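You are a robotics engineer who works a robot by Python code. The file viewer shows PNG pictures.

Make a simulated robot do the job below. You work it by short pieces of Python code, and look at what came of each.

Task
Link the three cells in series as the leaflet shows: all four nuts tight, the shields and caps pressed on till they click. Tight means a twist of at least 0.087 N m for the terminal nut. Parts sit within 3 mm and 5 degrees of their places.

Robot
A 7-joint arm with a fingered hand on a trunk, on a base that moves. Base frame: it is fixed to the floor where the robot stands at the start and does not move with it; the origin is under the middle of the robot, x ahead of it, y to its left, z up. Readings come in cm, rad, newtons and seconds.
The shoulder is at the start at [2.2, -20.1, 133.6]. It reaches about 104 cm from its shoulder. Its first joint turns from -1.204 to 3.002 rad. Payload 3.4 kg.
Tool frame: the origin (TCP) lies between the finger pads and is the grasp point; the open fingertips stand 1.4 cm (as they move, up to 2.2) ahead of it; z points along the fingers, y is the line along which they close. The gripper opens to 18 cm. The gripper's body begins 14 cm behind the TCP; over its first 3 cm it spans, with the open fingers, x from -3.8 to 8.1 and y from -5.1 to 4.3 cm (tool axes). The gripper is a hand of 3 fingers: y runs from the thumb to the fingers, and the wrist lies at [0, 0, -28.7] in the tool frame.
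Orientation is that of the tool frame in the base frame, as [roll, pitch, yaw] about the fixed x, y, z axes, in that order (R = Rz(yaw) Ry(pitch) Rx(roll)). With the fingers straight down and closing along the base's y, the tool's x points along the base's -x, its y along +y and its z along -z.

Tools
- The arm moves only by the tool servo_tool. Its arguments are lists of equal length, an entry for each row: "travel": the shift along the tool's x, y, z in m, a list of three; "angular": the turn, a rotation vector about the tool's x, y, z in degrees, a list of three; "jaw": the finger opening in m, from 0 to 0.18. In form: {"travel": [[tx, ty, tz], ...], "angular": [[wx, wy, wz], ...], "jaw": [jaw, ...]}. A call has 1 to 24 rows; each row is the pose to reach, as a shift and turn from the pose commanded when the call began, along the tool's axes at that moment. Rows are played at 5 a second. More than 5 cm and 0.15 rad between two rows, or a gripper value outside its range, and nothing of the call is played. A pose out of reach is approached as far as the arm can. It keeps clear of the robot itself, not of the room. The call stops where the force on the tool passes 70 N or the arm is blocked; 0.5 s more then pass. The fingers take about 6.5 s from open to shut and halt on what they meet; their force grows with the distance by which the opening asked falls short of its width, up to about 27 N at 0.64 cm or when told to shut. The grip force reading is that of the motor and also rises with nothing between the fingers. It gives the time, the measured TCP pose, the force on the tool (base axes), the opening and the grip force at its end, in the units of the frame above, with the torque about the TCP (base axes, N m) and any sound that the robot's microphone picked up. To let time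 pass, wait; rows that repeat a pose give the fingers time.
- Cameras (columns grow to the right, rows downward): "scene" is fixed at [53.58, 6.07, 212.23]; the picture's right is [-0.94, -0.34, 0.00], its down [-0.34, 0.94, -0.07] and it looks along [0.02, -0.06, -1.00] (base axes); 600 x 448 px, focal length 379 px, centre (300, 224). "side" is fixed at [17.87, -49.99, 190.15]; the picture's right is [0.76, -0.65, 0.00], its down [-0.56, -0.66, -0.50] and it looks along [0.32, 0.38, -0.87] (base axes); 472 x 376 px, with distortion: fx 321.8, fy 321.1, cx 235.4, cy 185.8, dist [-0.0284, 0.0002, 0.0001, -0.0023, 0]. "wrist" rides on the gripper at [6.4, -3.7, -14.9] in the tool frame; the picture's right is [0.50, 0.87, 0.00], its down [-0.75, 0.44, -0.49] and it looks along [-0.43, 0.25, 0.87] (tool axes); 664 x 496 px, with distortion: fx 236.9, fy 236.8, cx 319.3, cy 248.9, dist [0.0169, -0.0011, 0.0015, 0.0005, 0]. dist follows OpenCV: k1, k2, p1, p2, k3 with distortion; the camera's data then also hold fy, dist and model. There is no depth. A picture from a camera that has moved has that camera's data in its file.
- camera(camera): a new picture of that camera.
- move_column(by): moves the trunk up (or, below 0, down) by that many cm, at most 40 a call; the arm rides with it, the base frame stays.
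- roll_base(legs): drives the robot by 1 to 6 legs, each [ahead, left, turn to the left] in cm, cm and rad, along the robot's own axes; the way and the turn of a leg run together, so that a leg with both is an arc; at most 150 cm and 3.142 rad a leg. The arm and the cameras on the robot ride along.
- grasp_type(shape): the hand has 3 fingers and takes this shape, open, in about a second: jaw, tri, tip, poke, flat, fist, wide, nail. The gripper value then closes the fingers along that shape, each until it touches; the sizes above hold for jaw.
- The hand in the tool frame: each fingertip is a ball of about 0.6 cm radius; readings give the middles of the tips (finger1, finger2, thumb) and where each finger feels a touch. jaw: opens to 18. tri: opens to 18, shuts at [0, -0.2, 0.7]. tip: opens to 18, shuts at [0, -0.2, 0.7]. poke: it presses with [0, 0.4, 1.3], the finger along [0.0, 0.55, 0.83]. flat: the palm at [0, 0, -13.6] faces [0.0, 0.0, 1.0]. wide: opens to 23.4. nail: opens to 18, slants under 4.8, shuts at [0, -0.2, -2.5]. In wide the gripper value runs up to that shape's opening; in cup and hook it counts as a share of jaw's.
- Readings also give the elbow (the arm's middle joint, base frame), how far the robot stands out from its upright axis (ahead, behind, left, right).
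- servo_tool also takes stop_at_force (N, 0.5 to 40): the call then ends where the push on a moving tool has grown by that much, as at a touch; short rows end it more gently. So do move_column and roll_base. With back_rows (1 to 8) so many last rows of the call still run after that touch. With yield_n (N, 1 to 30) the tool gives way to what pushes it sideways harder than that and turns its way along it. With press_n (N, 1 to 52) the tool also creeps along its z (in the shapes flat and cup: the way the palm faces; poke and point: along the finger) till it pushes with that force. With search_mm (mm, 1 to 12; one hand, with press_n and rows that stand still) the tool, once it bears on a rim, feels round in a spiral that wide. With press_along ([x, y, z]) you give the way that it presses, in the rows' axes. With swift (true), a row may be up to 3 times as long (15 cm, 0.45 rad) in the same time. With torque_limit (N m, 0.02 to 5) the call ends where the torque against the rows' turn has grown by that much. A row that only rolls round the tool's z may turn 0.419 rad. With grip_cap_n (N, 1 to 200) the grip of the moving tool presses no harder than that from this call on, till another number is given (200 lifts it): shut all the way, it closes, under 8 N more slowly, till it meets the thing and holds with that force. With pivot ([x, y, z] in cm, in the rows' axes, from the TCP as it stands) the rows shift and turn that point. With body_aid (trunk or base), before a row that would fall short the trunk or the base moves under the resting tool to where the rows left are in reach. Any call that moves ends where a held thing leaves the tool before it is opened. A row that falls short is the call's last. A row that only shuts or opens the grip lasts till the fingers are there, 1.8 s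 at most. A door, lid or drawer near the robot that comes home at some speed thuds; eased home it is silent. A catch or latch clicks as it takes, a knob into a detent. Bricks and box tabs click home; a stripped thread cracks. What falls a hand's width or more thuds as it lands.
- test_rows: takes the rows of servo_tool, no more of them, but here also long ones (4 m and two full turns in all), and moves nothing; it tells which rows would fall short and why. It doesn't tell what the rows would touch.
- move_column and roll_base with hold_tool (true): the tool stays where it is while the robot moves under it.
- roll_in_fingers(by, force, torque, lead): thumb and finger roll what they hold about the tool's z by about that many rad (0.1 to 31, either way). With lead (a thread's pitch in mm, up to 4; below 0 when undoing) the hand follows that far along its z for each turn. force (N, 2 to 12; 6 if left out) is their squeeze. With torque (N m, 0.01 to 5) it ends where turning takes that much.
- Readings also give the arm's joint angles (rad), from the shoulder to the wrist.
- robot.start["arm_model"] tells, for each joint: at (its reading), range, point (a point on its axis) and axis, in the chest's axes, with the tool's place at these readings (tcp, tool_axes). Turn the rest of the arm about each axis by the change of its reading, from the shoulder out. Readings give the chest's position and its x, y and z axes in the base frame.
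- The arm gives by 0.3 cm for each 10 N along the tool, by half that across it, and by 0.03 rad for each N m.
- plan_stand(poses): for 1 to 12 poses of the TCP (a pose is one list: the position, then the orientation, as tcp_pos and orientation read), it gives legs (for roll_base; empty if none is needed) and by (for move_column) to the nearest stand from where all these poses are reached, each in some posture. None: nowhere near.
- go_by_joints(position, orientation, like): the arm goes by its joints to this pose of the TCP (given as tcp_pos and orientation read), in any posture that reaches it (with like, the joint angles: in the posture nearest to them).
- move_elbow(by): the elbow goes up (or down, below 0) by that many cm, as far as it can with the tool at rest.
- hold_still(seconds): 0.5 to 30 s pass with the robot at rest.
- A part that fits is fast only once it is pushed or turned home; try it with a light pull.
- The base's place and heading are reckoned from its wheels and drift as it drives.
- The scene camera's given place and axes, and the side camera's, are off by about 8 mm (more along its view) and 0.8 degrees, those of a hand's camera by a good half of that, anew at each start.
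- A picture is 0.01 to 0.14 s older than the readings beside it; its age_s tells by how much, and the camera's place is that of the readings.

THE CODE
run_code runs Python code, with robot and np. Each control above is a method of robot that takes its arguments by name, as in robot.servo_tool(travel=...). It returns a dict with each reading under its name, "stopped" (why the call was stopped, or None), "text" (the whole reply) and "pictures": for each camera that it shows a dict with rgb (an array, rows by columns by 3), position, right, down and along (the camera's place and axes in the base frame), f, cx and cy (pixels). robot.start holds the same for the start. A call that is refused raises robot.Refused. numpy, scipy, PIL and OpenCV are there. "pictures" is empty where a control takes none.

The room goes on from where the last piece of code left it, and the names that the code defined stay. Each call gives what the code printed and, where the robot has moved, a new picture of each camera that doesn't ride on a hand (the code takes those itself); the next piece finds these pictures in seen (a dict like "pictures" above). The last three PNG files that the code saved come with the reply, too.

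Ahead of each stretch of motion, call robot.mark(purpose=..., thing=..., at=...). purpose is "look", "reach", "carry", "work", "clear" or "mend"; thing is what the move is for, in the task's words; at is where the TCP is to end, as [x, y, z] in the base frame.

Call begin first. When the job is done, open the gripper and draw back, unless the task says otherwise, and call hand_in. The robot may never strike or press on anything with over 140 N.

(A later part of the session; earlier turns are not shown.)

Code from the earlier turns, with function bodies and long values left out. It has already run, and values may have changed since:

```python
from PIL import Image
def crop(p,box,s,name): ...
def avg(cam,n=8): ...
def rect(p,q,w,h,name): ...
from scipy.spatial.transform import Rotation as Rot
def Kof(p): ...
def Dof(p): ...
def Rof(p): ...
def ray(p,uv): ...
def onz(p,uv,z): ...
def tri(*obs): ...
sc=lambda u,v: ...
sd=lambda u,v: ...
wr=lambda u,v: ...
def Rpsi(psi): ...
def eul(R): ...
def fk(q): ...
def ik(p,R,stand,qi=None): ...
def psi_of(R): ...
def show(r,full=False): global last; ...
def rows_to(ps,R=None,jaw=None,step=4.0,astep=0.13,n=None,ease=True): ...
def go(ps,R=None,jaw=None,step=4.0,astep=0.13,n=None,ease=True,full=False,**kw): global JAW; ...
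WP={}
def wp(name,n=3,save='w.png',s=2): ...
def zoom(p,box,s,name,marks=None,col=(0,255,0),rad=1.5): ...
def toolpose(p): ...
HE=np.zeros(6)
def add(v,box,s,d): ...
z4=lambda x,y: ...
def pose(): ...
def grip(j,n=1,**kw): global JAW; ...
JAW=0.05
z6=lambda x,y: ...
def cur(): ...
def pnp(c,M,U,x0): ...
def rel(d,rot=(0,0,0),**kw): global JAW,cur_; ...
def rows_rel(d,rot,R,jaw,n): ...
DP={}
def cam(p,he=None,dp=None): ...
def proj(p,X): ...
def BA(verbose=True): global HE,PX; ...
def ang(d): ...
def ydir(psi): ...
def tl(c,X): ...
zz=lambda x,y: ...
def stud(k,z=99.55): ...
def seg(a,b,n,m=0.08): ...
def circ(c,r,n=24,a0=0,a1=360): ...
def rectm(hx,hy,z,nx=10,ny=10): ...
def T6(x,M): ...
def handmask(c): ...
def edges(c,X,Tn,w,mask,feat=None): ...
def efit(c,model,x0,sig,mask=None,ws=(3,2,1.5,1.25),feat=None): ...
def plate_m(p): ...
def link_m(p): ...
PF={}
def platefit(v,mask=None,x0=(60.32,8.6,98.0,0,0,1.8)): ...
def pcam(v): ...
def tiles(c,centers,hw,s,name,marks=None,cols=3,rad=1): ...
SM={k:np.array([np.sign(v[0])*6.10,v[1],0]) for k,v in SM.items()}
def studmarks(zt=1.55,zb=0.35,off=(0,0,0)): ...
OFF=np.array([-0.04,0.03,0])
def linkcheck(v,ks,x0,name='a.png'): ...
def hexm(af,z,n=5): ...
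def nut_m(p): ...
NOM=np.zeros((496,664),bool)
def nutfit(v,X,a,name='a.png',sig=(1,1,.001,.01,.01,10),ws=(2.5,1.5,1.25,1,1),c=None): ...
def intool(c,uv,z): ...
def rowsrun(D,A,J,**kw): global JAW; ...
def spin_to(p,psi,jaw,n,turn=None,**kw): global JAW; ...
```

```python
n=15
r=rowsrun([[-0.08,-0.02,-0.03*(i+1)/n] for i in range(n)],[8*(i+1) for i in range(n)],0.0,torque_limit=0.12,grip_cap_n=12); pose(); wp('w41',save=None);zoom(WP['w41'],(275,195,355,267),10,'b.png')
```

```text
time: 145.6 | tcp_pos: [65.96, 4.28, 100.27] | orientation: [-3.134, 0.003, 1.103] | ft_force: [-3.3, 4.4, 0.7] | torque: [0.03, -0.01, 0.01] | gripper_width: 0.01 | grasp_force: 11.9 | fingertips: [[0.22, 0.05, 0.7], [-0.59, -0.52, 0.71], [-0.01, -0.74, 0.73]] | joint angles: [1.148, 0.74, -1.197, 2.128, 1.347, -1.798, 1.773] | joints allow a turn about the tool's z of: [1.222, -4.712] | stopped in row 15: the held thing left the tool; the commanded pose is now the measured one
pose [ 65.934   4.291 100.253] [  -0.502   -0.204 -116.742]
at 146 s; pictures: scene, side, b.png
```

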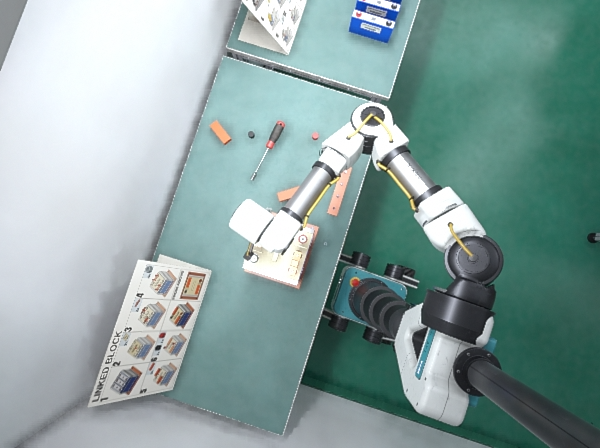

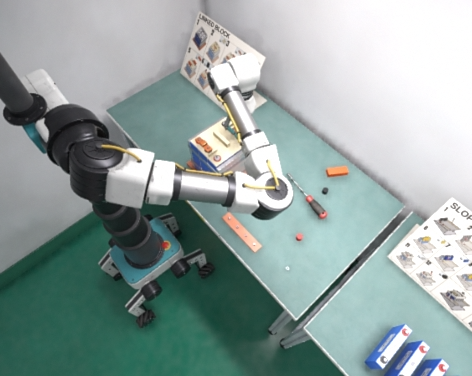

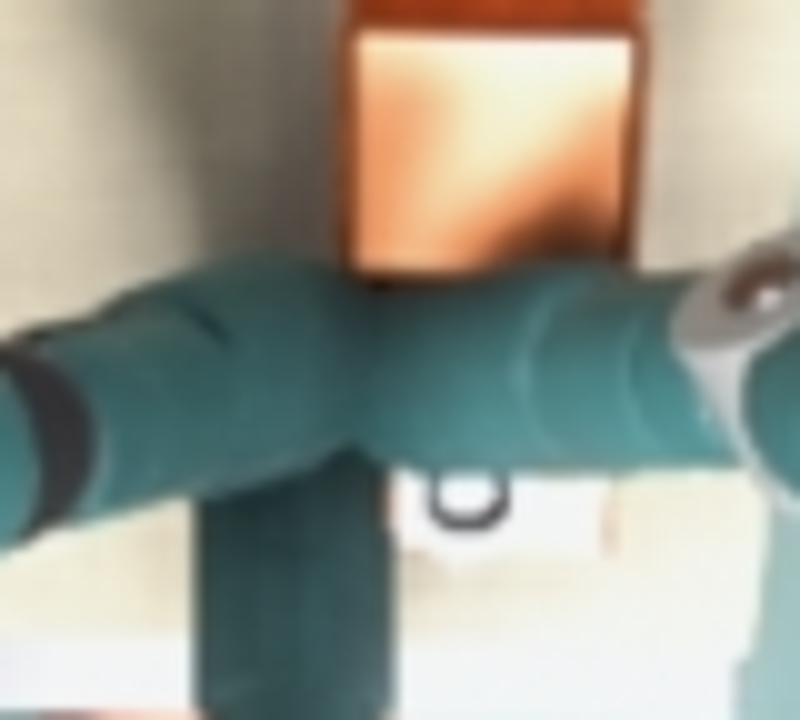

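```python
robot.mark(purpose='mend',thing='terminal nut',at=(stud('FR',100.3)).tolist())
rel([[0,0,0.6],[0.2,-0.15,1.3]],jaw=0.016)
spin_to([66.55,3.8,101.6],3,0.016,7); pose(); wp('w42',save=None);zoom(WP['w42'],(275,185,355,257),10,'b.png');platefit('w42');platefit('w41');platefit('w40');platefit('w37')
```

```text
time: 146.6 | tcp_pos: [66.21, 3.84, 101.61] | orientation: [-3.137, 0.005, 1.103] | ft_force: [-0.9, -1.0, -0.6] | torque: [-0.02, 0.01, 0.0] | gripper_width: 1.7 | grasp_force: 0.1 | fingertips: [[1.26, 0.84, 0.73], [-1.33, 0.65, 0.63], [0.03, -1.4, 0.7]] | joint angles: [1.225, 0.761, -1.25, 2.129, 1.396, -1.772, 1.78] | joints allow a turn about the tool's z of: [1.222, -4.712]
time: 148.6 | tcp_pos: [66.7, 3.86, 101.59] | orientation: [-3.138, 0.0, -3.087] | ft_force: [0.3, 0.4, -0.3] | torque: [0.01, -0.01, -0.02] | gripper_width: 1.66 | grasp_force: 0.0 | fingertips: [[1.26, 0.84, 0.73], [-1.33, 0.65, 0.63], [0.03, -1.4, 0.7]] | joint angles: [1.297, 0.77, -1.33, 2.124, 1.417, -1.717, -0.305] | joints allow a turn about the tool's z of: [3.316, -2.618]
pose [ 66.669   3.933 101.588] [-0.229 -0.075  3.152]
fit [60.387  8.652 98.024  0.025 -0.033  1.807] n 101 med 0.1
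fit [60.269  8.438 97.983 -0.154  0.012  1.783] n 93 med 0.18
fit [60.442  8.607 98.056  0.134 -0.034  1.684] n 98 med 0.11
fit [60.249  8.467 97.956  0.051 -0.006  1.596] n 81 med 0.22
at 149 s; pictures: scene, side, b.png
```

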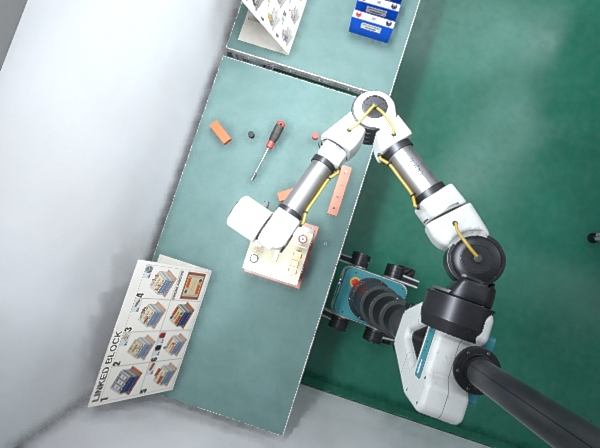

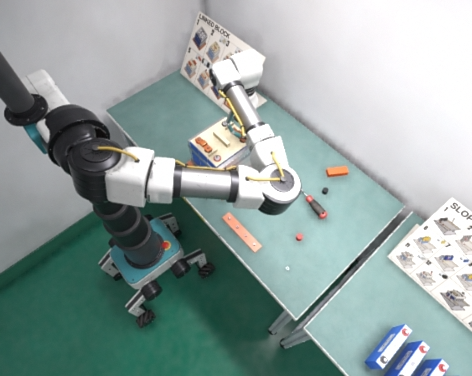

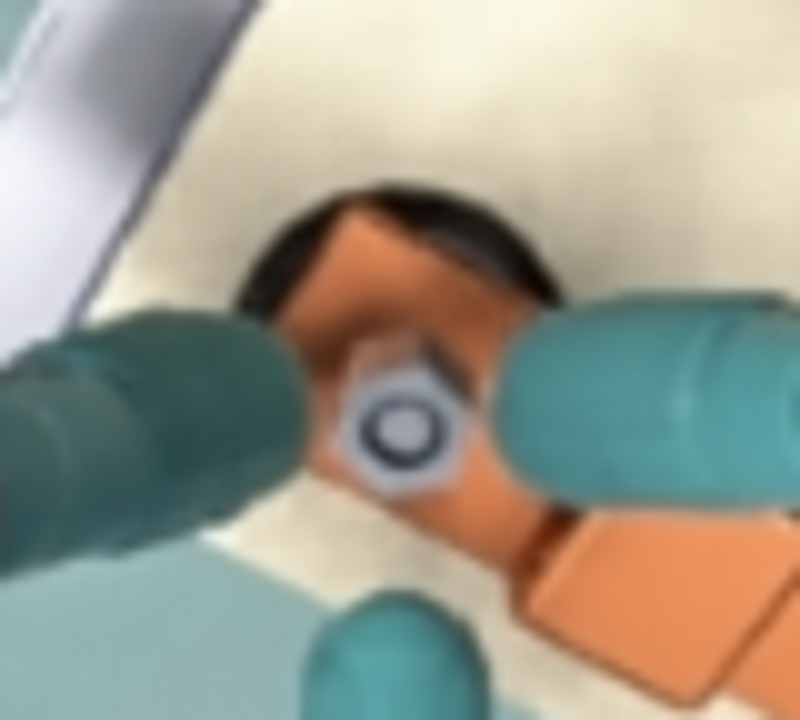

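```python
HE[:3]+=[0.10,-0.05,-0.2]
def platefit(v,mask=None,x0=(60.27,8.57,98.25,0,0,1.75)):
    x,m=efit(cam(v),plate_m,x0,[1,1,.1,.3,.3,1],mask=mask);PF[v]=x;return x,m
BC=np.array([60.23,8.60,0])
c=cam('w42');X=onz(c,(315.3,228.0),99.7);print(X,tl(c,X))
x=nutfit('w42',X,20)
d=x[:3]-c['T'];da=(x[5]-psi_of(c['RT'])+30)%60-30;print(d,da)
```

```text
[66.591  3.888 99.7  ] [ 0.083 -0.033  1.888]
fit [ 66.629   3.891  99.7     0.      0.    -41.346] n 41 med 0.17
in tool [ 0.044 -0.032  1.888] turn -44.5
[-0.04  -0.041 -1.888] 15.502973584379745
at 149 s; pictures: a.png
```

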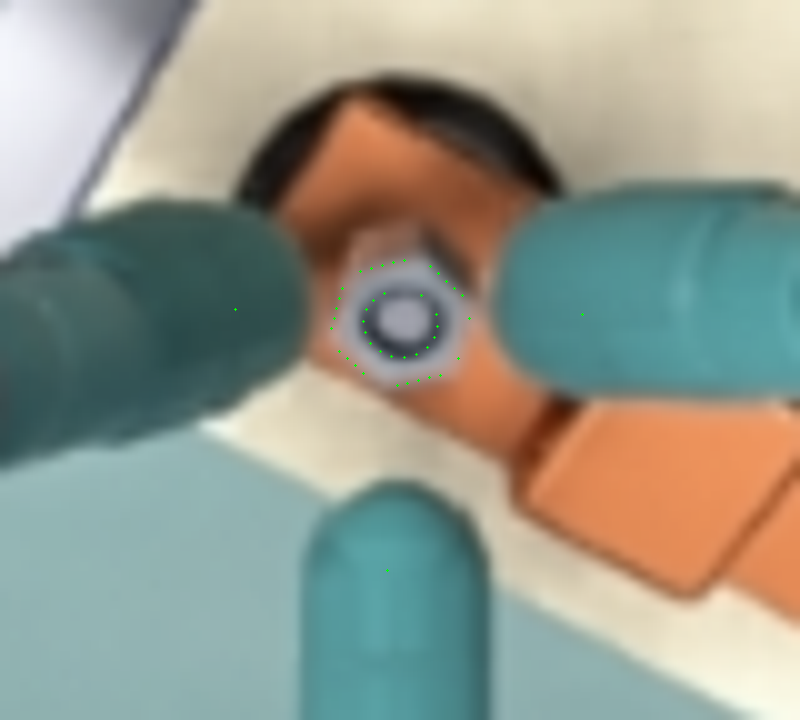

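```python
r=rowsrun([[-0.08,-0.03,-z] for z in (0.4,0.8,1.1,1.3)],[-6,-12,-15.5,-15.5],0.016,stop_at_force=3); pose()
robot.mark(purpose='work',thing='terminal nut',at=(stud('FR',100.3)).tolist())
grip(0.0,1,grip_cap_n=8); pose(); ims=[zoom(wp('t',1,None),(285,205,345,265),6,None)]
def sheet(ims,name,cols=3):
    w,h=ims[0].size;cols=min(cols,len(ims));o=Image.new('RGB',(w*cols,h*((len(ims)+cols-1)//cols)))
    for i,im in enumerate(ims): o.paste(im,(w*(i%cols),h*(i//cols)))
    o.save(name)
for k in range(4):
    r=rowsrun([[0,0,0]]*4,[8,16,24,32],0.0,torque_limit=0.12); pose(); ims.append(zoom(wp('t',1,None),(285,205,345,265),6,None))
    if r['stopped'] or np.linalg.norm(r['ft_force'][:2])>4 or abs(r['torque'][2])>0.05: break
sheet(ims,'a.png')
```

```text
time: 150.0 | tcp_pos: [66.64, 3.79, 100.37] | orientation: [-3.14, -0.002, -2.82] | ft_force: [1.0, -1.0, 1.7] | torque: [0.02, -0.05, -0.05] | gripper_width: 1.63 | grasp_force: 0.1 | fingertips: [[1.26, 0.84, 0.73], [-1.21, 0.53, 0.67], [0.03, -1.4, 0.7]] | touch: [-, [-1.49, 1.2, 0.55], -] | joint angles: [1.285, 0.773, -1.349, 2.119, 1.396, -1.696, -0.578] | joints allow a turn about the tool's z of: [3.665, -2.443]
pose [ 66.639   3.836 100.357] [-0.097  0.123 18.376]
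time: 151.1 | tcp_pos: [66.53, 3.81, 100.46] | orientation: [-3.14, -0.003, -2.82] | ft_force: [-1.5, -0.1, 0.4] | mean force: [0.19, -0.64, 0.55] | torque: [-0.02, 0.03, 0.01] | gripper_width: 0.84 | grasp_force: 7.7 | fingertips: [[0.94, 0.45, 0.68], [-0.71, 0.41, 0.69], [0.0, -0.98, 0.59]] | touch: [[0.53, 0.29, 0.73], [-0.45, 0.2, 0.71], [0.01, -0.5, 0.6]] | joint angles: [1.283, 0.771, -1.351, 2.119, 1.396, -1.696, -0.578] | joints allow a turn about the tool's z of: [3.665, -2.443]
pose [ 66.528   3.8   100.373] [-0.122  0.126 18.416]
time: 152.5 | tcp_pos: [66.52, 3.8, 100.43] | orientation: [3.139, -0.001, 2.907] | ft_force: [-0.2, -0.8, 0.1] | torque: [0.02, 0.01, 0.02] | gripper_width: 0.89 | grasp_force: 8.1 | fingertips: [[0.9, 0.33, 0.67], [-0.71, 0.41, 0.69], [0.0, -0.98, 0.59]] | touch: [[0.65, 0.25, 0.72], [-0.47, 0.07, 0.71], [0.03, -0.52, 0.53]] | joint angles: [1.264, 0.773, -1.332, 2.122, 1.386, -1.702, -0.026] | joints allow a turn about the tool's z of: [3.142, -2.967]
pose [ 66.541   3.79  100.374] [  0.066  -0.034 -13.388]
time: 154.6 | tcp_pos: [66.17, 3.91, 100.24] | orientation: [-3.137, -0.003, 2.349] | ft_force: [-8.8, -1.4, -0.6] | torque: [0.03, 0.05, -0.03] | gripper_width: 0.62 | grasp_force: 7.8 | fingertips: [[0.6, 0.08, 0.58], [-0.47, -0.76, 0.38], [0.0, -0.54, 0.51]] | touch: [[0.38, 0.23, 0.63], [-0.41, -0.57, 0.7], [-0.25, -0.52, 0.84]] | joint angles: [1.23, 0.766, -1.297, 2.128, 1.375, -1.73, 0.534] | joints allow a turn about the tool's z of: [2.443, -3.491] | stopped in row 4: the torque grew by the amount asked; the commanded pose is now the measured one
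pose [ 66.123   3.83  100.306] [ -0.252   0.123 -45.422]
at 155 s; pictures: scene, side, a.png
```

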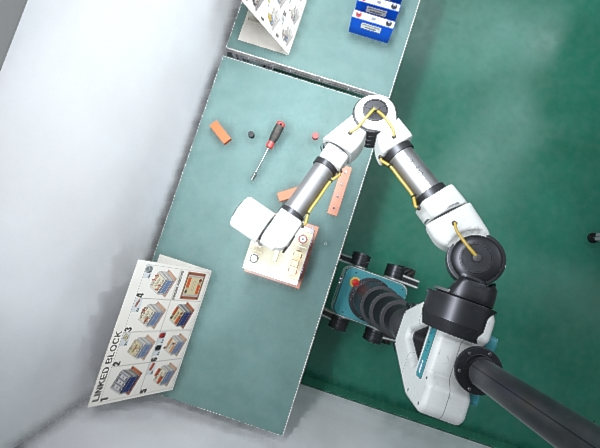

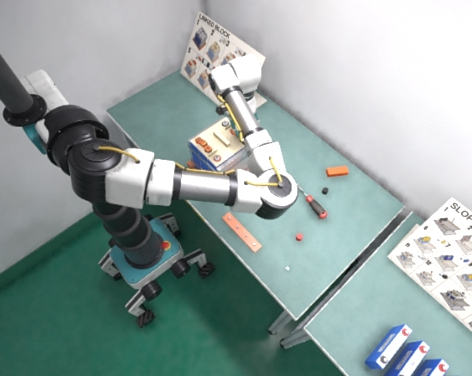

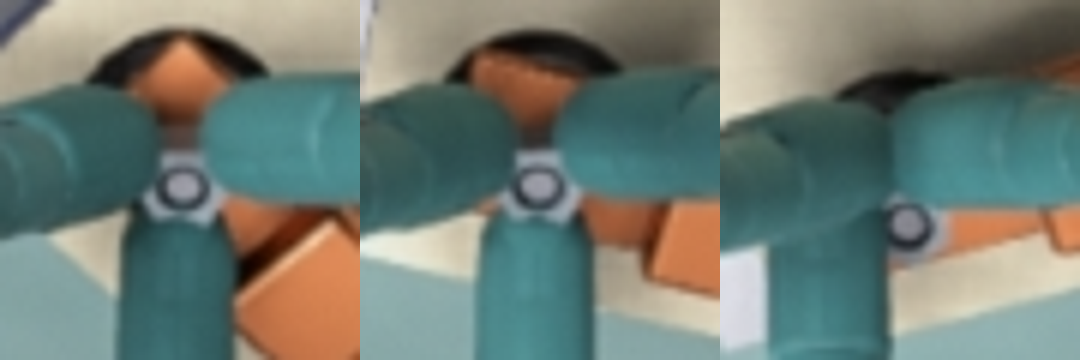

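```python
robot.mark(purpose='mend',thing='terminal nut',at=(stud('FR',101.0)).tolist())
rel([[0.15,0,0.1],[0.3,0,0.7],[0.4,0,1.4]],jaw=0.009)
t,R=cur()
spin_to([66.5,3.8,101.7],122,0.003,9,turn=psi_of(R)-122); pose(); wp('w43',save='a.png');zoom(WP['w43'],(275,185,355,257),10,'b.png');platefit('w43');c=pcam('w43');print(tl(c,SM['FR']+OFF+[0,0,1.55]))
```

```text
time: 155.8 | tcp_pos: [66.92, 3.85, 101.7] | orientation: [3.14, 0.001, 2.344] | ft_force: [0.0, -0.6, 0.0] | torque: [0.0, -0.01, 0.0] | gripper_width: 0.95 | grasp_force: 0.1 | fingertips: [[0.78, 0.45, 0.68], [-1.02, -0.06, 0.63], [0.0, -0.9, 0.68]] | joint angles: [1.253, 0.759, -1.279, 2.115, 1.398, -1.747, 0.531] | joints allow a turn about the tool's z of: [2.443, -3.491]
time: 158.2 | tcp_pos: [66.5, 3.64, 101.73] | orientation: [3.137, -0.001, -1.007] | ft_force: [0.3, -0.2, 1.2] | torque: [0.02, -0.03, 0.03] | gripper_width: 0.01 | grasp_force: 3.3 | fingertips: [[0.49, 0.31, 0.84], [-0.5, 0.26, 0.84], [0.01, -0.59, 0.71]] | joint angles: [1.346, 0.784, -1.389, 2.126, 1.442, -1.679, -2.384] | joints allow a turn about the tool's z of: [5.411, -0.524]
pose [ 66.503   3.688 101.694] [  0.265   0.002 122.348]
fit [60.374  8.538 98.324 -0.093  0.008  1.787] n 92 med 0.17
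[-0.018 -0.119  1.813]
at 158 s; pictures: scene, side, a.png, b.png
```

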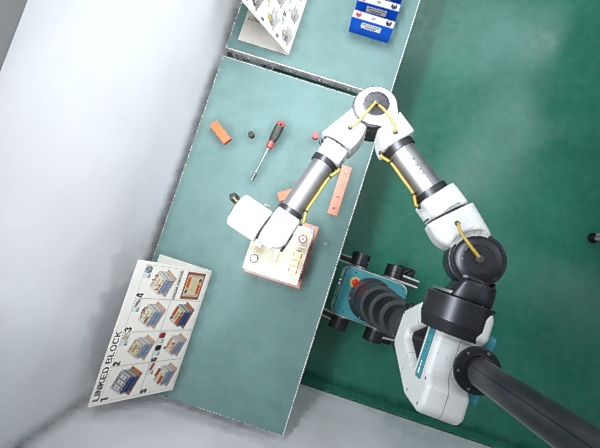

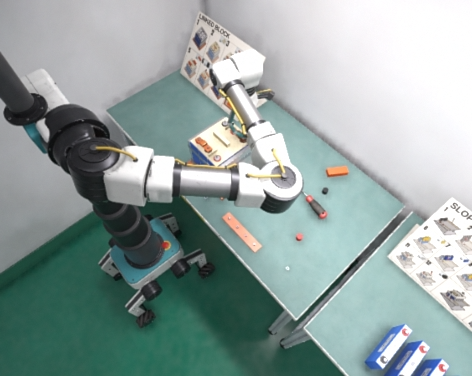

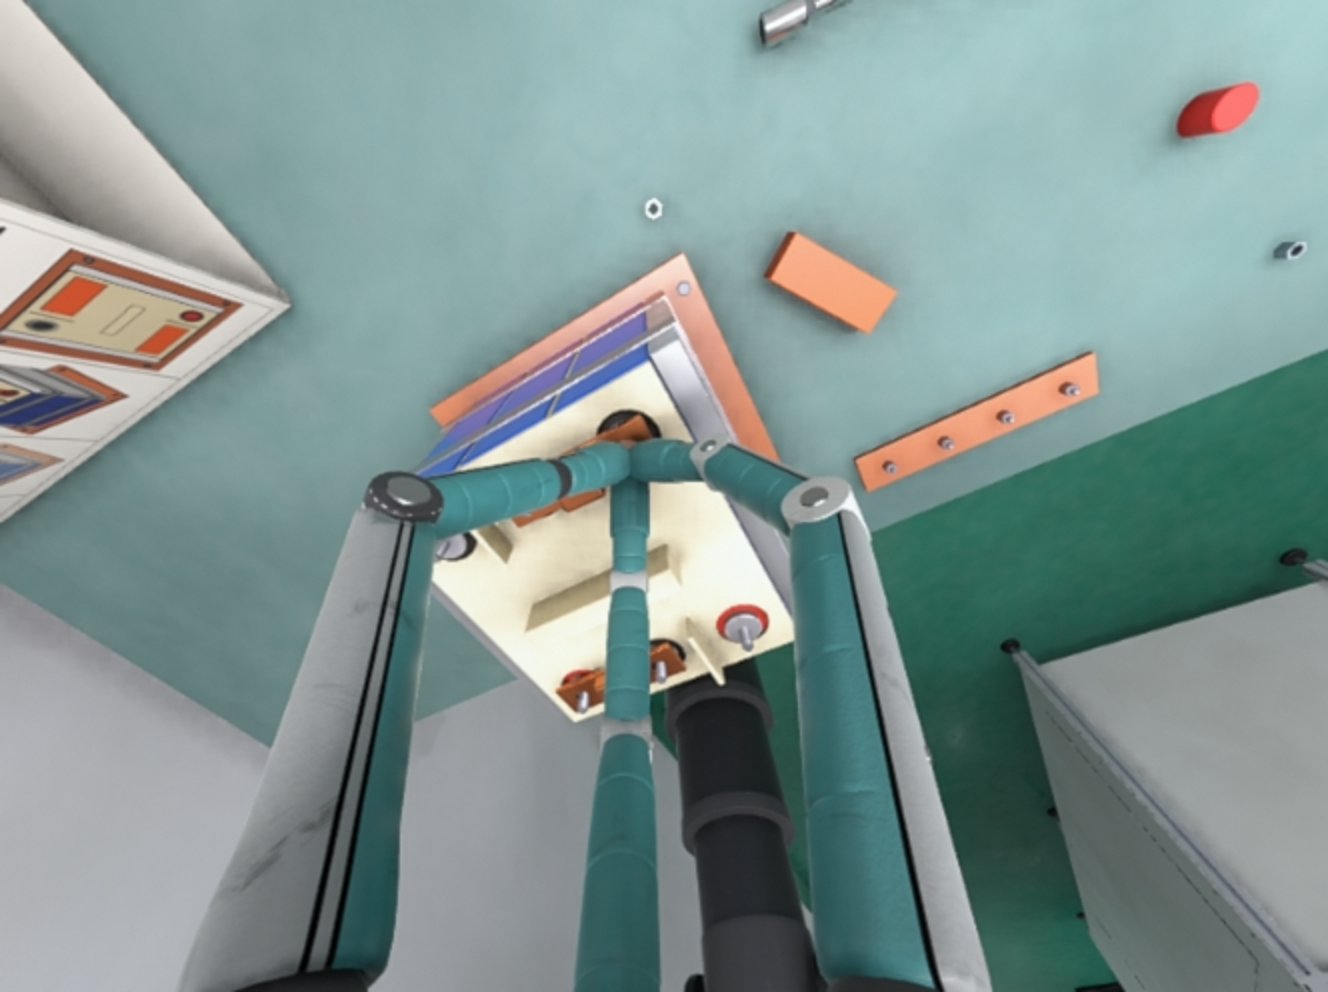

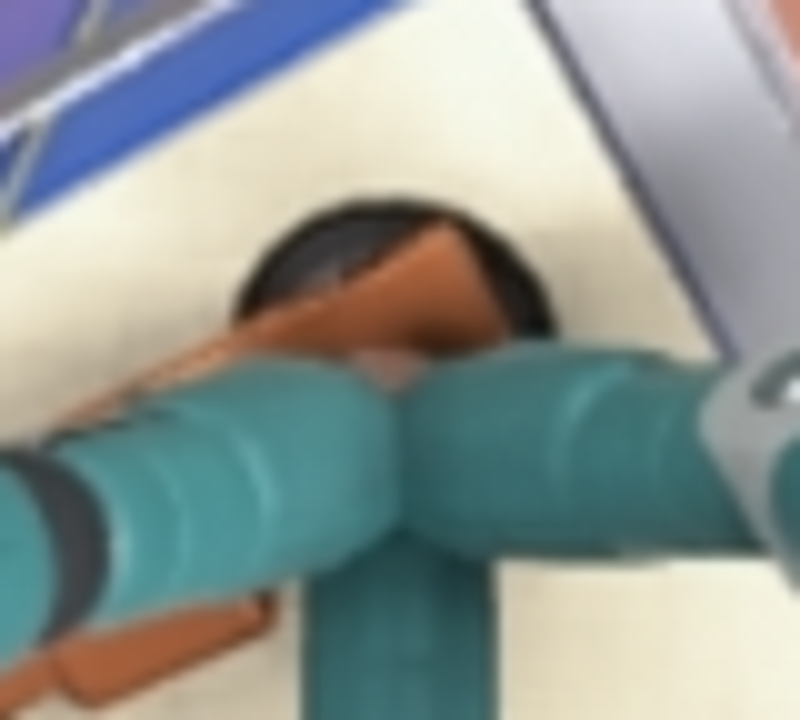

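```python
robot.mark(purpose='work',thing='terminal nut',at=(stud('FR',100.9)).tolist())
r=rel([[0.06,0.08,-z] for z in (0.1,0.3,0.5,0.7,0.85,1.0,1.15)],jaw=0.006,stop_at_force=2.5); pose(); ims=[zoom(wp('t',1,None),(285,195,345,255),6,None)]
r=rowsrun([[0,0,0]]*8,[17*(i+1) for i in range(8)],0.006,press_n=3,torque_limit=0.08); pose(); ims.append(zoom(wp('t',1,None),(285,195,345,255),6,None))
if not r['stopped'] and np.linalg.norm(r['ft_force'][:2])<3:
    r=rowsrun([[0,0,0]]*8,[17*(i+1) for i in range(8)],0.006,press_n=3,torque_limit=0.08); pose(); ims.append(zoom(wp('t',1,None),(285,195,345,255),6,None))
sheet(ims,'a.png')
```

```text
time: 160.2 | tcp_pos: [66.67, 3.91, 100.92] | orientation: [3.134, -0.001, -1.01] | ft_force: [-1.0, 0.1, 0.2] | torque: [0.01, -0.02, 0.01] | gripper_width: 0.68 | grasp_force: 0.1 | fingertips: [[0.91, 0.57, 0.71], [-0.9, 0.41, 0.82], [0.03, -0.86, 0.64]] | touch: [[0.54, 0.33, 1.0], [-0.52, 0.36, 1.01], -] | joint angles: [1.335, 0.777, -1.396, 2.115, 1.426, -1.67, -2.384] | joints allow a turn about the tool's z of: [5.411, -0.524] | stopped in row 7: the force on the tool changed by as much as was asked; the commanded pose now lies on the row's line, as far along as the tool got
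pose [ 66.591   3.916 100.942] [  0.375  -0.01  122.181]
time: 162.4 | tcp_pos: [66.65, 3.95, 100.77] | orientation: [-3.14, -0.005, 2.893] | ft_force: [-0.5, -0.1, 2.4] | torque: [0.0, -0.02, 0.01] | gripper_width: 0.49 | grasp_force: 0.1 | fingertips: [[0.7, 0.68, 0.68], [-0.77, 0.44, 0.72], [-0.07, -1.09, 0.74]] | touch: [[0.46, 0.42, 0.98], [-0.32, 0.06, 0.82], [0.09, -0.64, 0.89]] | joint angles: [1.211, 0.752, -1.255, 2.115, 1.374, -1.763, -0.021] | joints allow a turn about the tool's z of: [2.967, -2.967]
pose [ 66.608   3.933 100.812] [ -0.128   0.232 -14.211]
time: 164.6 | tcp_pos: [66.63, 3.96, 100.94] | orientation: [-3.139, 0.004, 0.524] | ft_force: [1.0, 0.2, 4.8] | torque: [0.02, 0.01, 0.02] | gripper_width: 0.48 | grasp_force: 0.0 | fingertips: [[0.81, 0.21, 0.87], [-0.85, 0.74, 0.8], [-0.05, -0.72, 0.7]] | touch: [[0.3, 0.11, 1.02], [-0.57, 0.4, 1.04], [-0.11, -0.5, 1.06]] | joint angles: [1.061, 0.698, -1.072, 2.11, 1.302, -1.892, 2.318] | joints allow a turn about the tool's z of: [0.698, -5.236]
pose [ 66.58    3.904 100.971] [  -0.189   -0.253 -149.928]
at 165 s; pictures: scene, side, a.png
```

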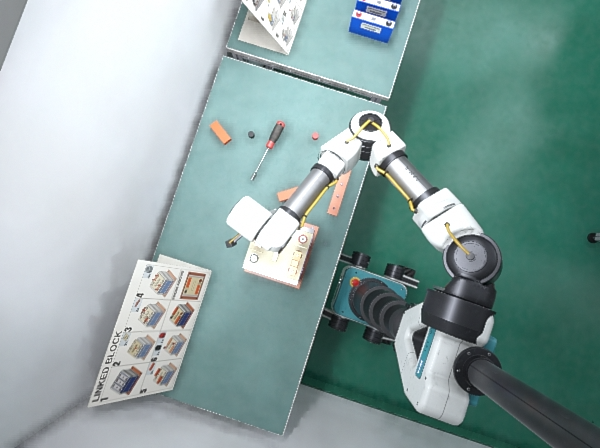

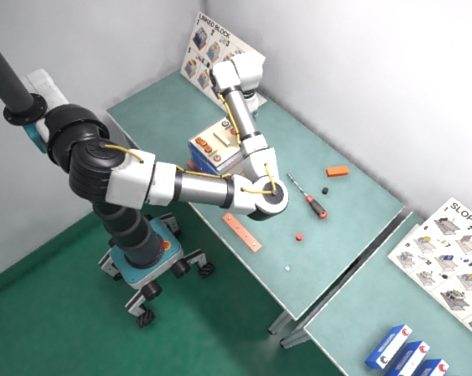

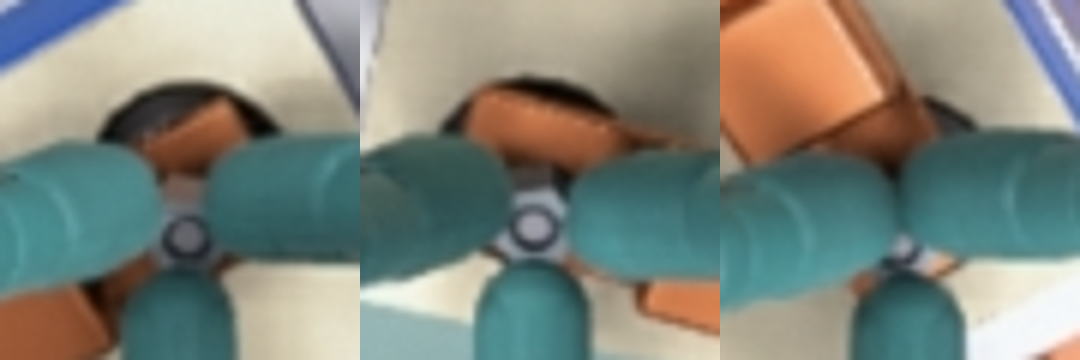

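```python
def snap(): return zoom(wp('t',2,None),(285,195,345,255),6,None)
def rewind(xy,z,psi,jaw):
    global JAW
    t,R=cur();a=psi_of(R)-psi
    if a>0: a-=360
    n=int(np.ceil(abs(a)/23));D=np.r_[xy,z]-t
    err=Rot.from_matrix(R.T@Rpsi(psi)@Rot.from_euler('z',-a,degrees=True).as_matrix()).as_rotvec()*0.6
    an=[[0,0,0]]
    for u in np.arange(1,n+1)/n:
        v=(Rot.from_rotvec(err*u)*Rot.from_euler('z',a*u,degrees=True)).as_rotvec();m=np.linalg.norm(v)
        if abs(a*u)>90 and v[2]*a<0: v=v*(m-2*np.pi)/m
        an.append(np.degrees(v).tolist())
    r=robot.servo_tool(travel=[(D@R/100).tolist()]*(n+1),angular=an,jaw=[jaw]*(n+1));JAW=jaw;return show(r)
rewind([66.52,3.81],101.6,122,0.006); pose(); ims=[snap()]; platefit('t');c=pcam('t');s=tl(c,SM['FR']+OFF+[0,0,1.55]);d=cam('t')['RT']@s;print(s,d)
sheet(ims,'a.png')
```

```text
time: 167.9 | tcp_pos: [66.67, 3.87, 101.4] | orientation: [3.141, -0.003, -1.009] | ft_force: [0.6, -0.6, -0.1] | torque: [0.01, 0.01, -0.02] | gripper_width: 0.6 | grasp_force: 0.1 | fingertips: [[0.76, 0.41, 0.82], [-0.87, 0.48, 0.62], [-0.03, -0.91, 0.68]] | joint angles: [1.354, 0.784, -1.412, 2.126, 1.433, -1.662, -2.379] | joints allow a turn about the tool's z of: [5.411, -0.524]
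pose [ 66.621   3.844 101.341] [ -0.02    0.166 122.281]
fit [60.389  8.579 98.29  -0.116  0.105  1.85 ] n 83 med 0.14
[0.017 0.028 1.503] [-0.012 -0.033 -1.503]
at 168 s; pictures: scene, side, a.png
```

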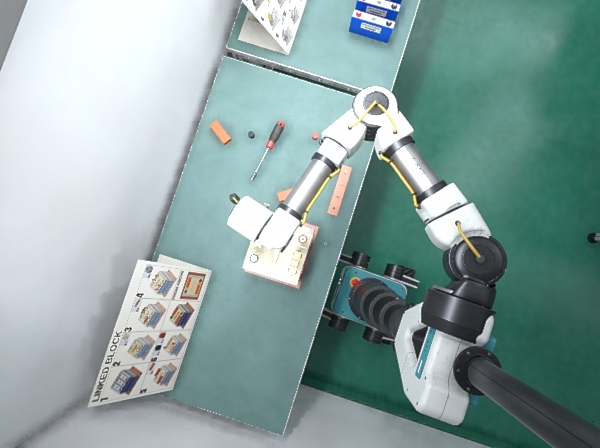

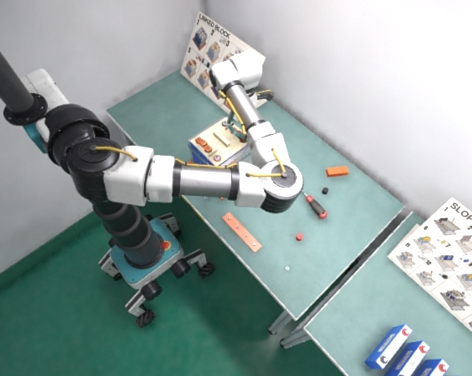

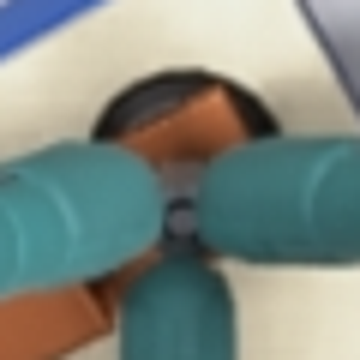

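```python
def snap(): return zoom(wp('t',2,None),(295,213,335,253),9,None)
ims=[snap()]
rel([[-0.02,-0.02,-0.25],[-0.02,-0.02,-0.5]]); pose(); ims.append(snap())
for k in range(3):
    r=rowsrun([[0,0,0]]*5,[18*(i+1) for i in range(5)],0.006,press_n=3,torque_limit=0.08); pose(); ims.append(snap())
    if r['stopped'] or np.linalg.norm(r['ft_force'][:2])>3: break
sheet(ims,'a.png')
```

```text
time: 168.6 | tcp_pos: [66.53, 3.81, 100.92] | orientation: [-3.141, -0.002, -1.011] | ft_force: [0.6, -0.9, 2.1] | torque: [0.02, 0.03, 0.03] | gripper_width: 0.6 | grasp_force: 0.0 | fingertips: [[0.76, 0.41, 0.82], [-0.87, 0.48, 0.62], [-0.03, -0.91, 0.68]] | touch: [[0.43, 0.32, 1.07], [-0.45, 0.18, 1.09], [-0.03, -0.42, 1.1]] | joint angles: [1.347, 0.784, -1.414, 2.128, 1.424, -1.656, -2.377] | joints allow a turn about the tool's z of: [5.411, -0.524]
pose [ 66.446   3.823 100.905] [  0.027   0.149 122.108]
time: 170.2 | tcp_pos: [66.52, 3.81, 100.94] | orientation: [-3.136, 0.006, -2.583] | ft_force: [-1.0, 0.0, 5.2] | torque: [-0.04, 0.03, 0.0] | gripper_width: 0.52 | grasp_force: 1.9 | fingertips: [[0.57, 0.25, 0.6], [-0.55, 0.45, 0.59], [-0.03, -0.53, 0.58]] | touch: [[0.36, 0.18, 1.01], [-0.29, 0.23, 0.91], [0.03, -0.28, 0.9]] | joint angles: [1.269, 0.773, -1.325, 2.129, 1.389, -1.712, -0.813] | joints allow a turn about the tool's z of: [3.84, -2.094]
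pose [ 66.55    3.845 100.941] [-0.347 -0.351 32.068]
time: 171.8 | tcp_pos: [66.52, 3.85, 101.17] | orientation: [-3.141, 0.003, 2.123] | ft_force: [0.6, 0.6, 3.3] | torque: [0.02, -0.02, 0.0] | gripper_width: 0.46 | grasp_force: 1.3 | fingertips: [[0.64, 0.23, 0.58], [-0.55, 0.45, 0.59], [0.0, -0.71, 0.65]] | touch: [[0.5, 0.05, 0.95], [-0.37, 0.28, 1.1], -] | joint angles: [1.183, 0.749, -1.216, 2.124, 1.361, -1.787, 0.747] | joints allow a turn about the tool's z of: [2.269, -3.665]
pose [ 66.483   3.857 101.12 ] [ -0.028  -0.161 -58.293]
time: 173.4 | tcp_pos: [66.6, 3.7, 101.23] | orientation: [3.138, -0.002, 0.554] | ft_force: [0.0, -0.1, 2.0] | torque: [-0.03, -0.03, 0.04] | gripper_width: 0.63 | grasp_force: 0.8 | fingertips: [[0.63, 0.3, 0.53], [-0.58, 0.37, 0.62], [0.02, -0.68, 0.59]] | touch: [[0.21, 0.2, 0.88], [-0.28, 0.32, 1.09], [0.05, -0.4, 0.98]] | joint angles: [1.08, 0.712, -1.096, 2.122, 1.311, -1.874, 2.297] | joints allow a turn about the tool's z of: [0.698, -5.236]
pose [ 66.498   3.758 101.166] [   0.097    0.065 -148.172]
at 173 s; pictures: scene, side, a.png
```

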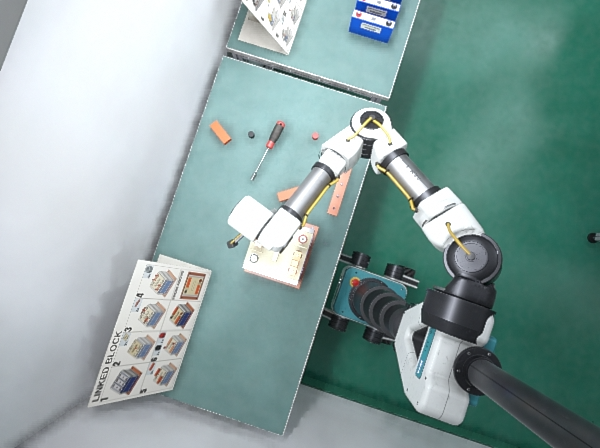

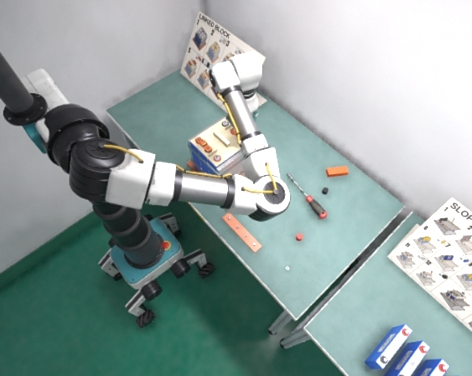

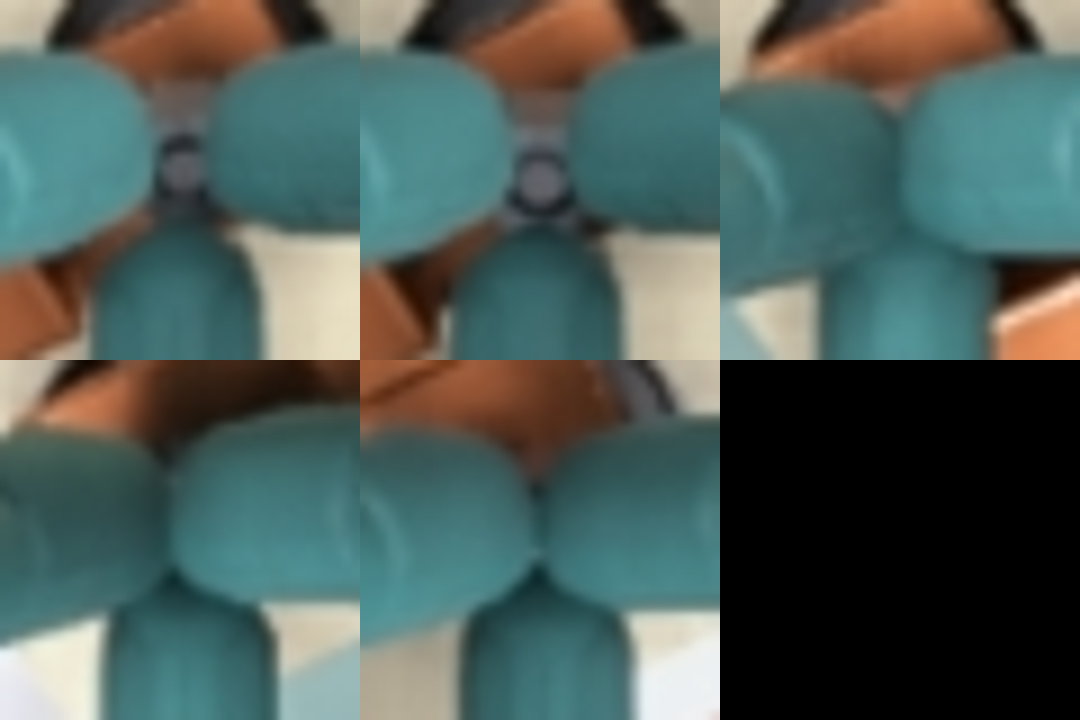

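```python
rewind([66.52,3.81],101.9,15,0.016); pose(); wp('w44',save=None);platefit('w44')
c=cam('w44');x=nutfit('w44',[66.52,3.81,99.7],20)
def nutviews(vs,k,name):
    ims=[]
    for v in vs:
        c=pcam(v);u=proj(c,SM[k]+OFF+[0,0,1.3])[0];u=np.round(u)
        ims.append(zoom(c,(u[0]-12,u[1]-12,u[0]+12,u[1]+12),16,None,proj(c,[SM[k]+OFF+[0,0,1.55]])))
    sheet(ims,name)
platefit('w38');platefit('w42');nutviews(['w38','w42','w44'],'FR','b.png')
```

```text
time: 175.7 | tcp_pos: [66.5, 3.68, 101.8] | orientation: [3.141, -0.002, -2.875] | ft_force: [-0.7, -0.9, 0.3] | torque: [0.01, -0.01, 0.02] | gripper_width: 1.65 | grasp_force: 0.1 | fingertips: [[1.21, 0.78, 0.7], [-1.18, 0.76, 0.73], [-0.01, -1.53, 0.64]] | joint angles: [1.3, 0.777, -1.337, 2.126, 1.422, -1.71, -0.518] | joints allow a turn about the tool's z of: [3.491, -2.443]
pose [ 66.417   3.729 101.719] [-0.01   0.159 15.259]
fit [60.177  8.487 98.264  0.115 -0.132  1.812] n 120 med 0.1
fit [66.469  3.809 99.7    0.    -0.    38.874] n 39 med 0.11
in tool [-0.076  0.064  2.019] turn 23.6
fit [60.283  8.514 98.261  0.098 -0.196  1.774] n 105 med 0.1
fit [60.29   8.597 98.225  0.025 -0.034  1.807] n 101 med 0.1
at 176 s; pictures: scene, side, a.png, b.png
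```

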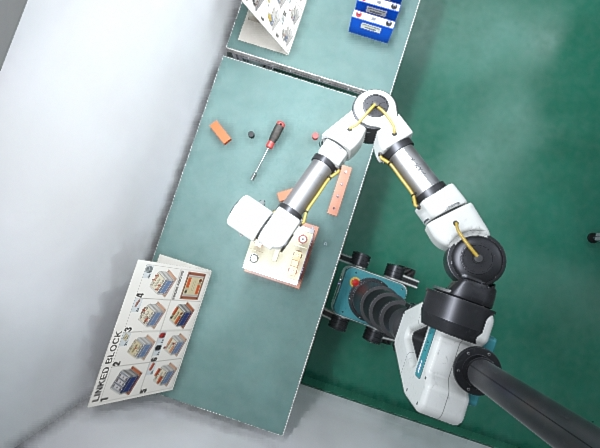

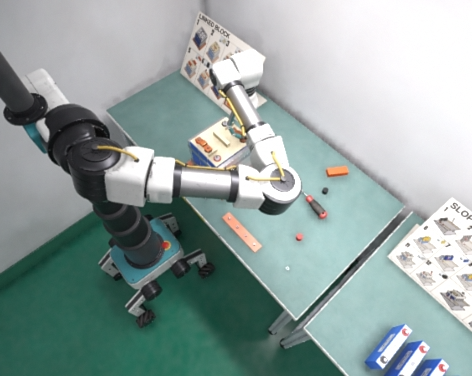

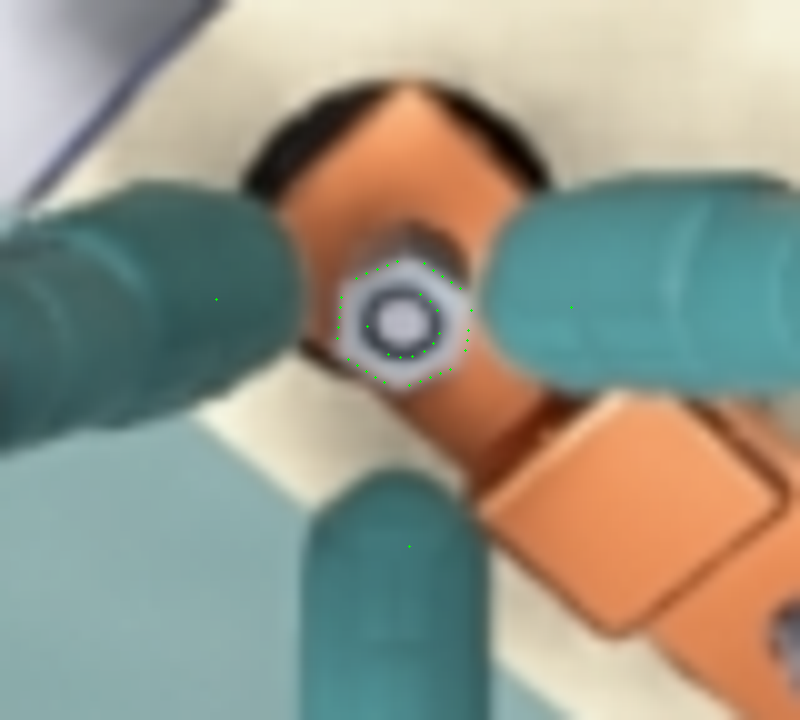

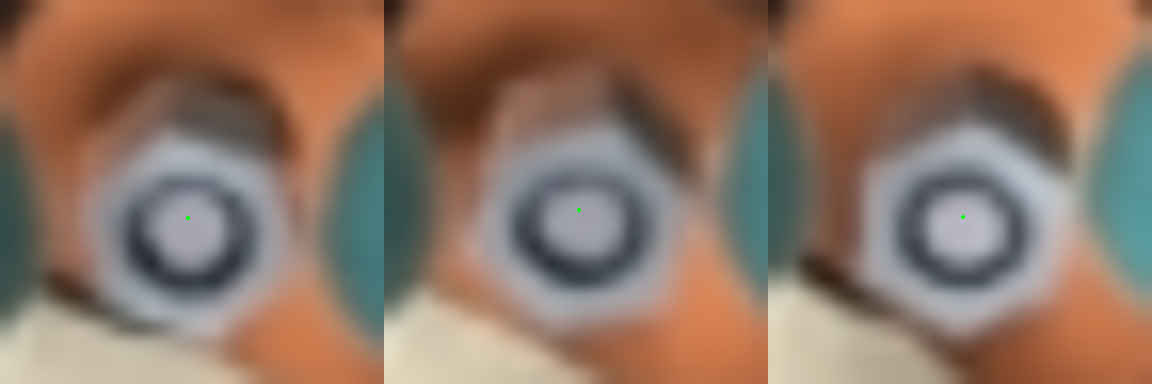

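```python
DP.clear()
for v,u in (('w14',(770,94)),('w43',(653,209)),('w36',(749,411)),('w26',(580,161)),('w3',(454,79)),('w29',(519.5,414))):
    c=cam(v);X=onz(c,np.array(u)/2,80.85);print(v,end=' ')
    best=None
    for a in (0,20,40): x,m=efit(c,nut_m,[*X,0,0,a],[1,1,.001,.01,.01,60],mask=NOM,ws=(1.5,1.25,1,1,1))
c=cam('w18');print(onz(c,(485/2,405/2),97.9));c=cam('w34');print(onz(c,(521/2,460/2),97.9));c=cam('w26');print(onz(c,(402/2,220/2),97.9))
```

```text
w14 fit [73.668 -1.577 80.85   0.     0.     8.096] n 44 med 0.31
fit [73.67  -1.58  80.85  -0.    -0.    27.204] n 48 med 0.17
fit [73.67  -1.58  80.85  -0.    -0.    27.233] n 48 med 0.17
w43 fit [73.678 -1.633 80.85  -0.    -0.     8.306] n 47 med 0.19
fit [73.673 -1.637 80.85  -0.     0.    29.38 ] n 48 med 0.17
fit [73.673 -1.638 80.85  -0.     0.    29.861] n 48 med 0.15
w36 fit [73.699 -1.717 80.85  -0.     0.    24.022] n 37 med 0.17
fit [73.697 -1.716 80.85  -0.     0.    18.964] n 39 med 0.18
fit [73.696 -1.715 80.85   0.     0.    76.162] n 39 med 0.17
w26 fit [46.467  1.929 80.85   0.    -0.    23.758] n 48 med 0.1
fit [46.467  1.928 80.85   0.    -0.    25.072] n 48 med 0.1
fit [46.467  1.929 80.85   0.    -0.    25.151] n 48 med 0.1
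w3 fit [46.486  1.896 80.85  -0.     0.    20.694] n 48 med 0.09
fit [46.486  1.896 80.85  -0.     0.    25.614] n 48 med 0.08
fit [46.486  1.895 80.85  -0.     0.    25.809] n 48 med 0.08
w29 fit [ 51.465 -37.959  80.85   -0.     -0.      4.098] n 48 med 0.13
fit [ 51.465 -37.959  80.85   -0.     -0.      4.957] n 48 med 0.12
fit [ 51.464 -37.959  80.85   -0.     -0.     59.757] n 48 med 0.13
[68.816  0.269 97.9  ]
[68.695  0.099 97.9  ]
[51.744 -0.194 97.9  ]
at 176 s; pictures: none, as the robot has not moved
```

```python
tg=np.array([73.67,-1.61,0])
robot.mark(purpose='reach',thing='terminal nut',at=(tg+[0,0,81.5]).tolist())
go([[70,1,103],[74.2,-2.1,101.5],[74.5,-2.3,96],[74.2,-2.0,90],tg+[0,0,84.2]],Rpsi(40),0.019,step=2.4); pose(); wp('w45',save='b.png')
x=nutfit('w45',tg+[0,0,80.85],28)
```

```text
time: 179.9 | tcp_pos: [73.94, -1.46, 84.35] | orientation: [-3.138, 0.006, -2.441] | ft_force: [0.4, 0.3, -0.3] | torque: [0.0, -0.01, 0.01] | gripper_width: 1.92 | grasp_force: 0.1 | fingertips: [[1.45, 0.79, 0.68], [-1.36, 0.8, 0.72], [-0.04, -1.65, 0.65]] | joint angles: [1.124, 0.726, -1.494, 1.733, 1.19, -1.403, -1.246] | joints allow a turn about the tool's z of: [5.411, -1.745]
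pose [73.879 -1.458 84.348] [-0.211 -0.331 40.172]
fit [73.651 -1.659 80.85  -0.     0.    26.435] n 48 med 0.08
in tool [0.324 0.006 3.497] turn -13.7
at 180 s; pictures: scene, side, b.png, a.png
```

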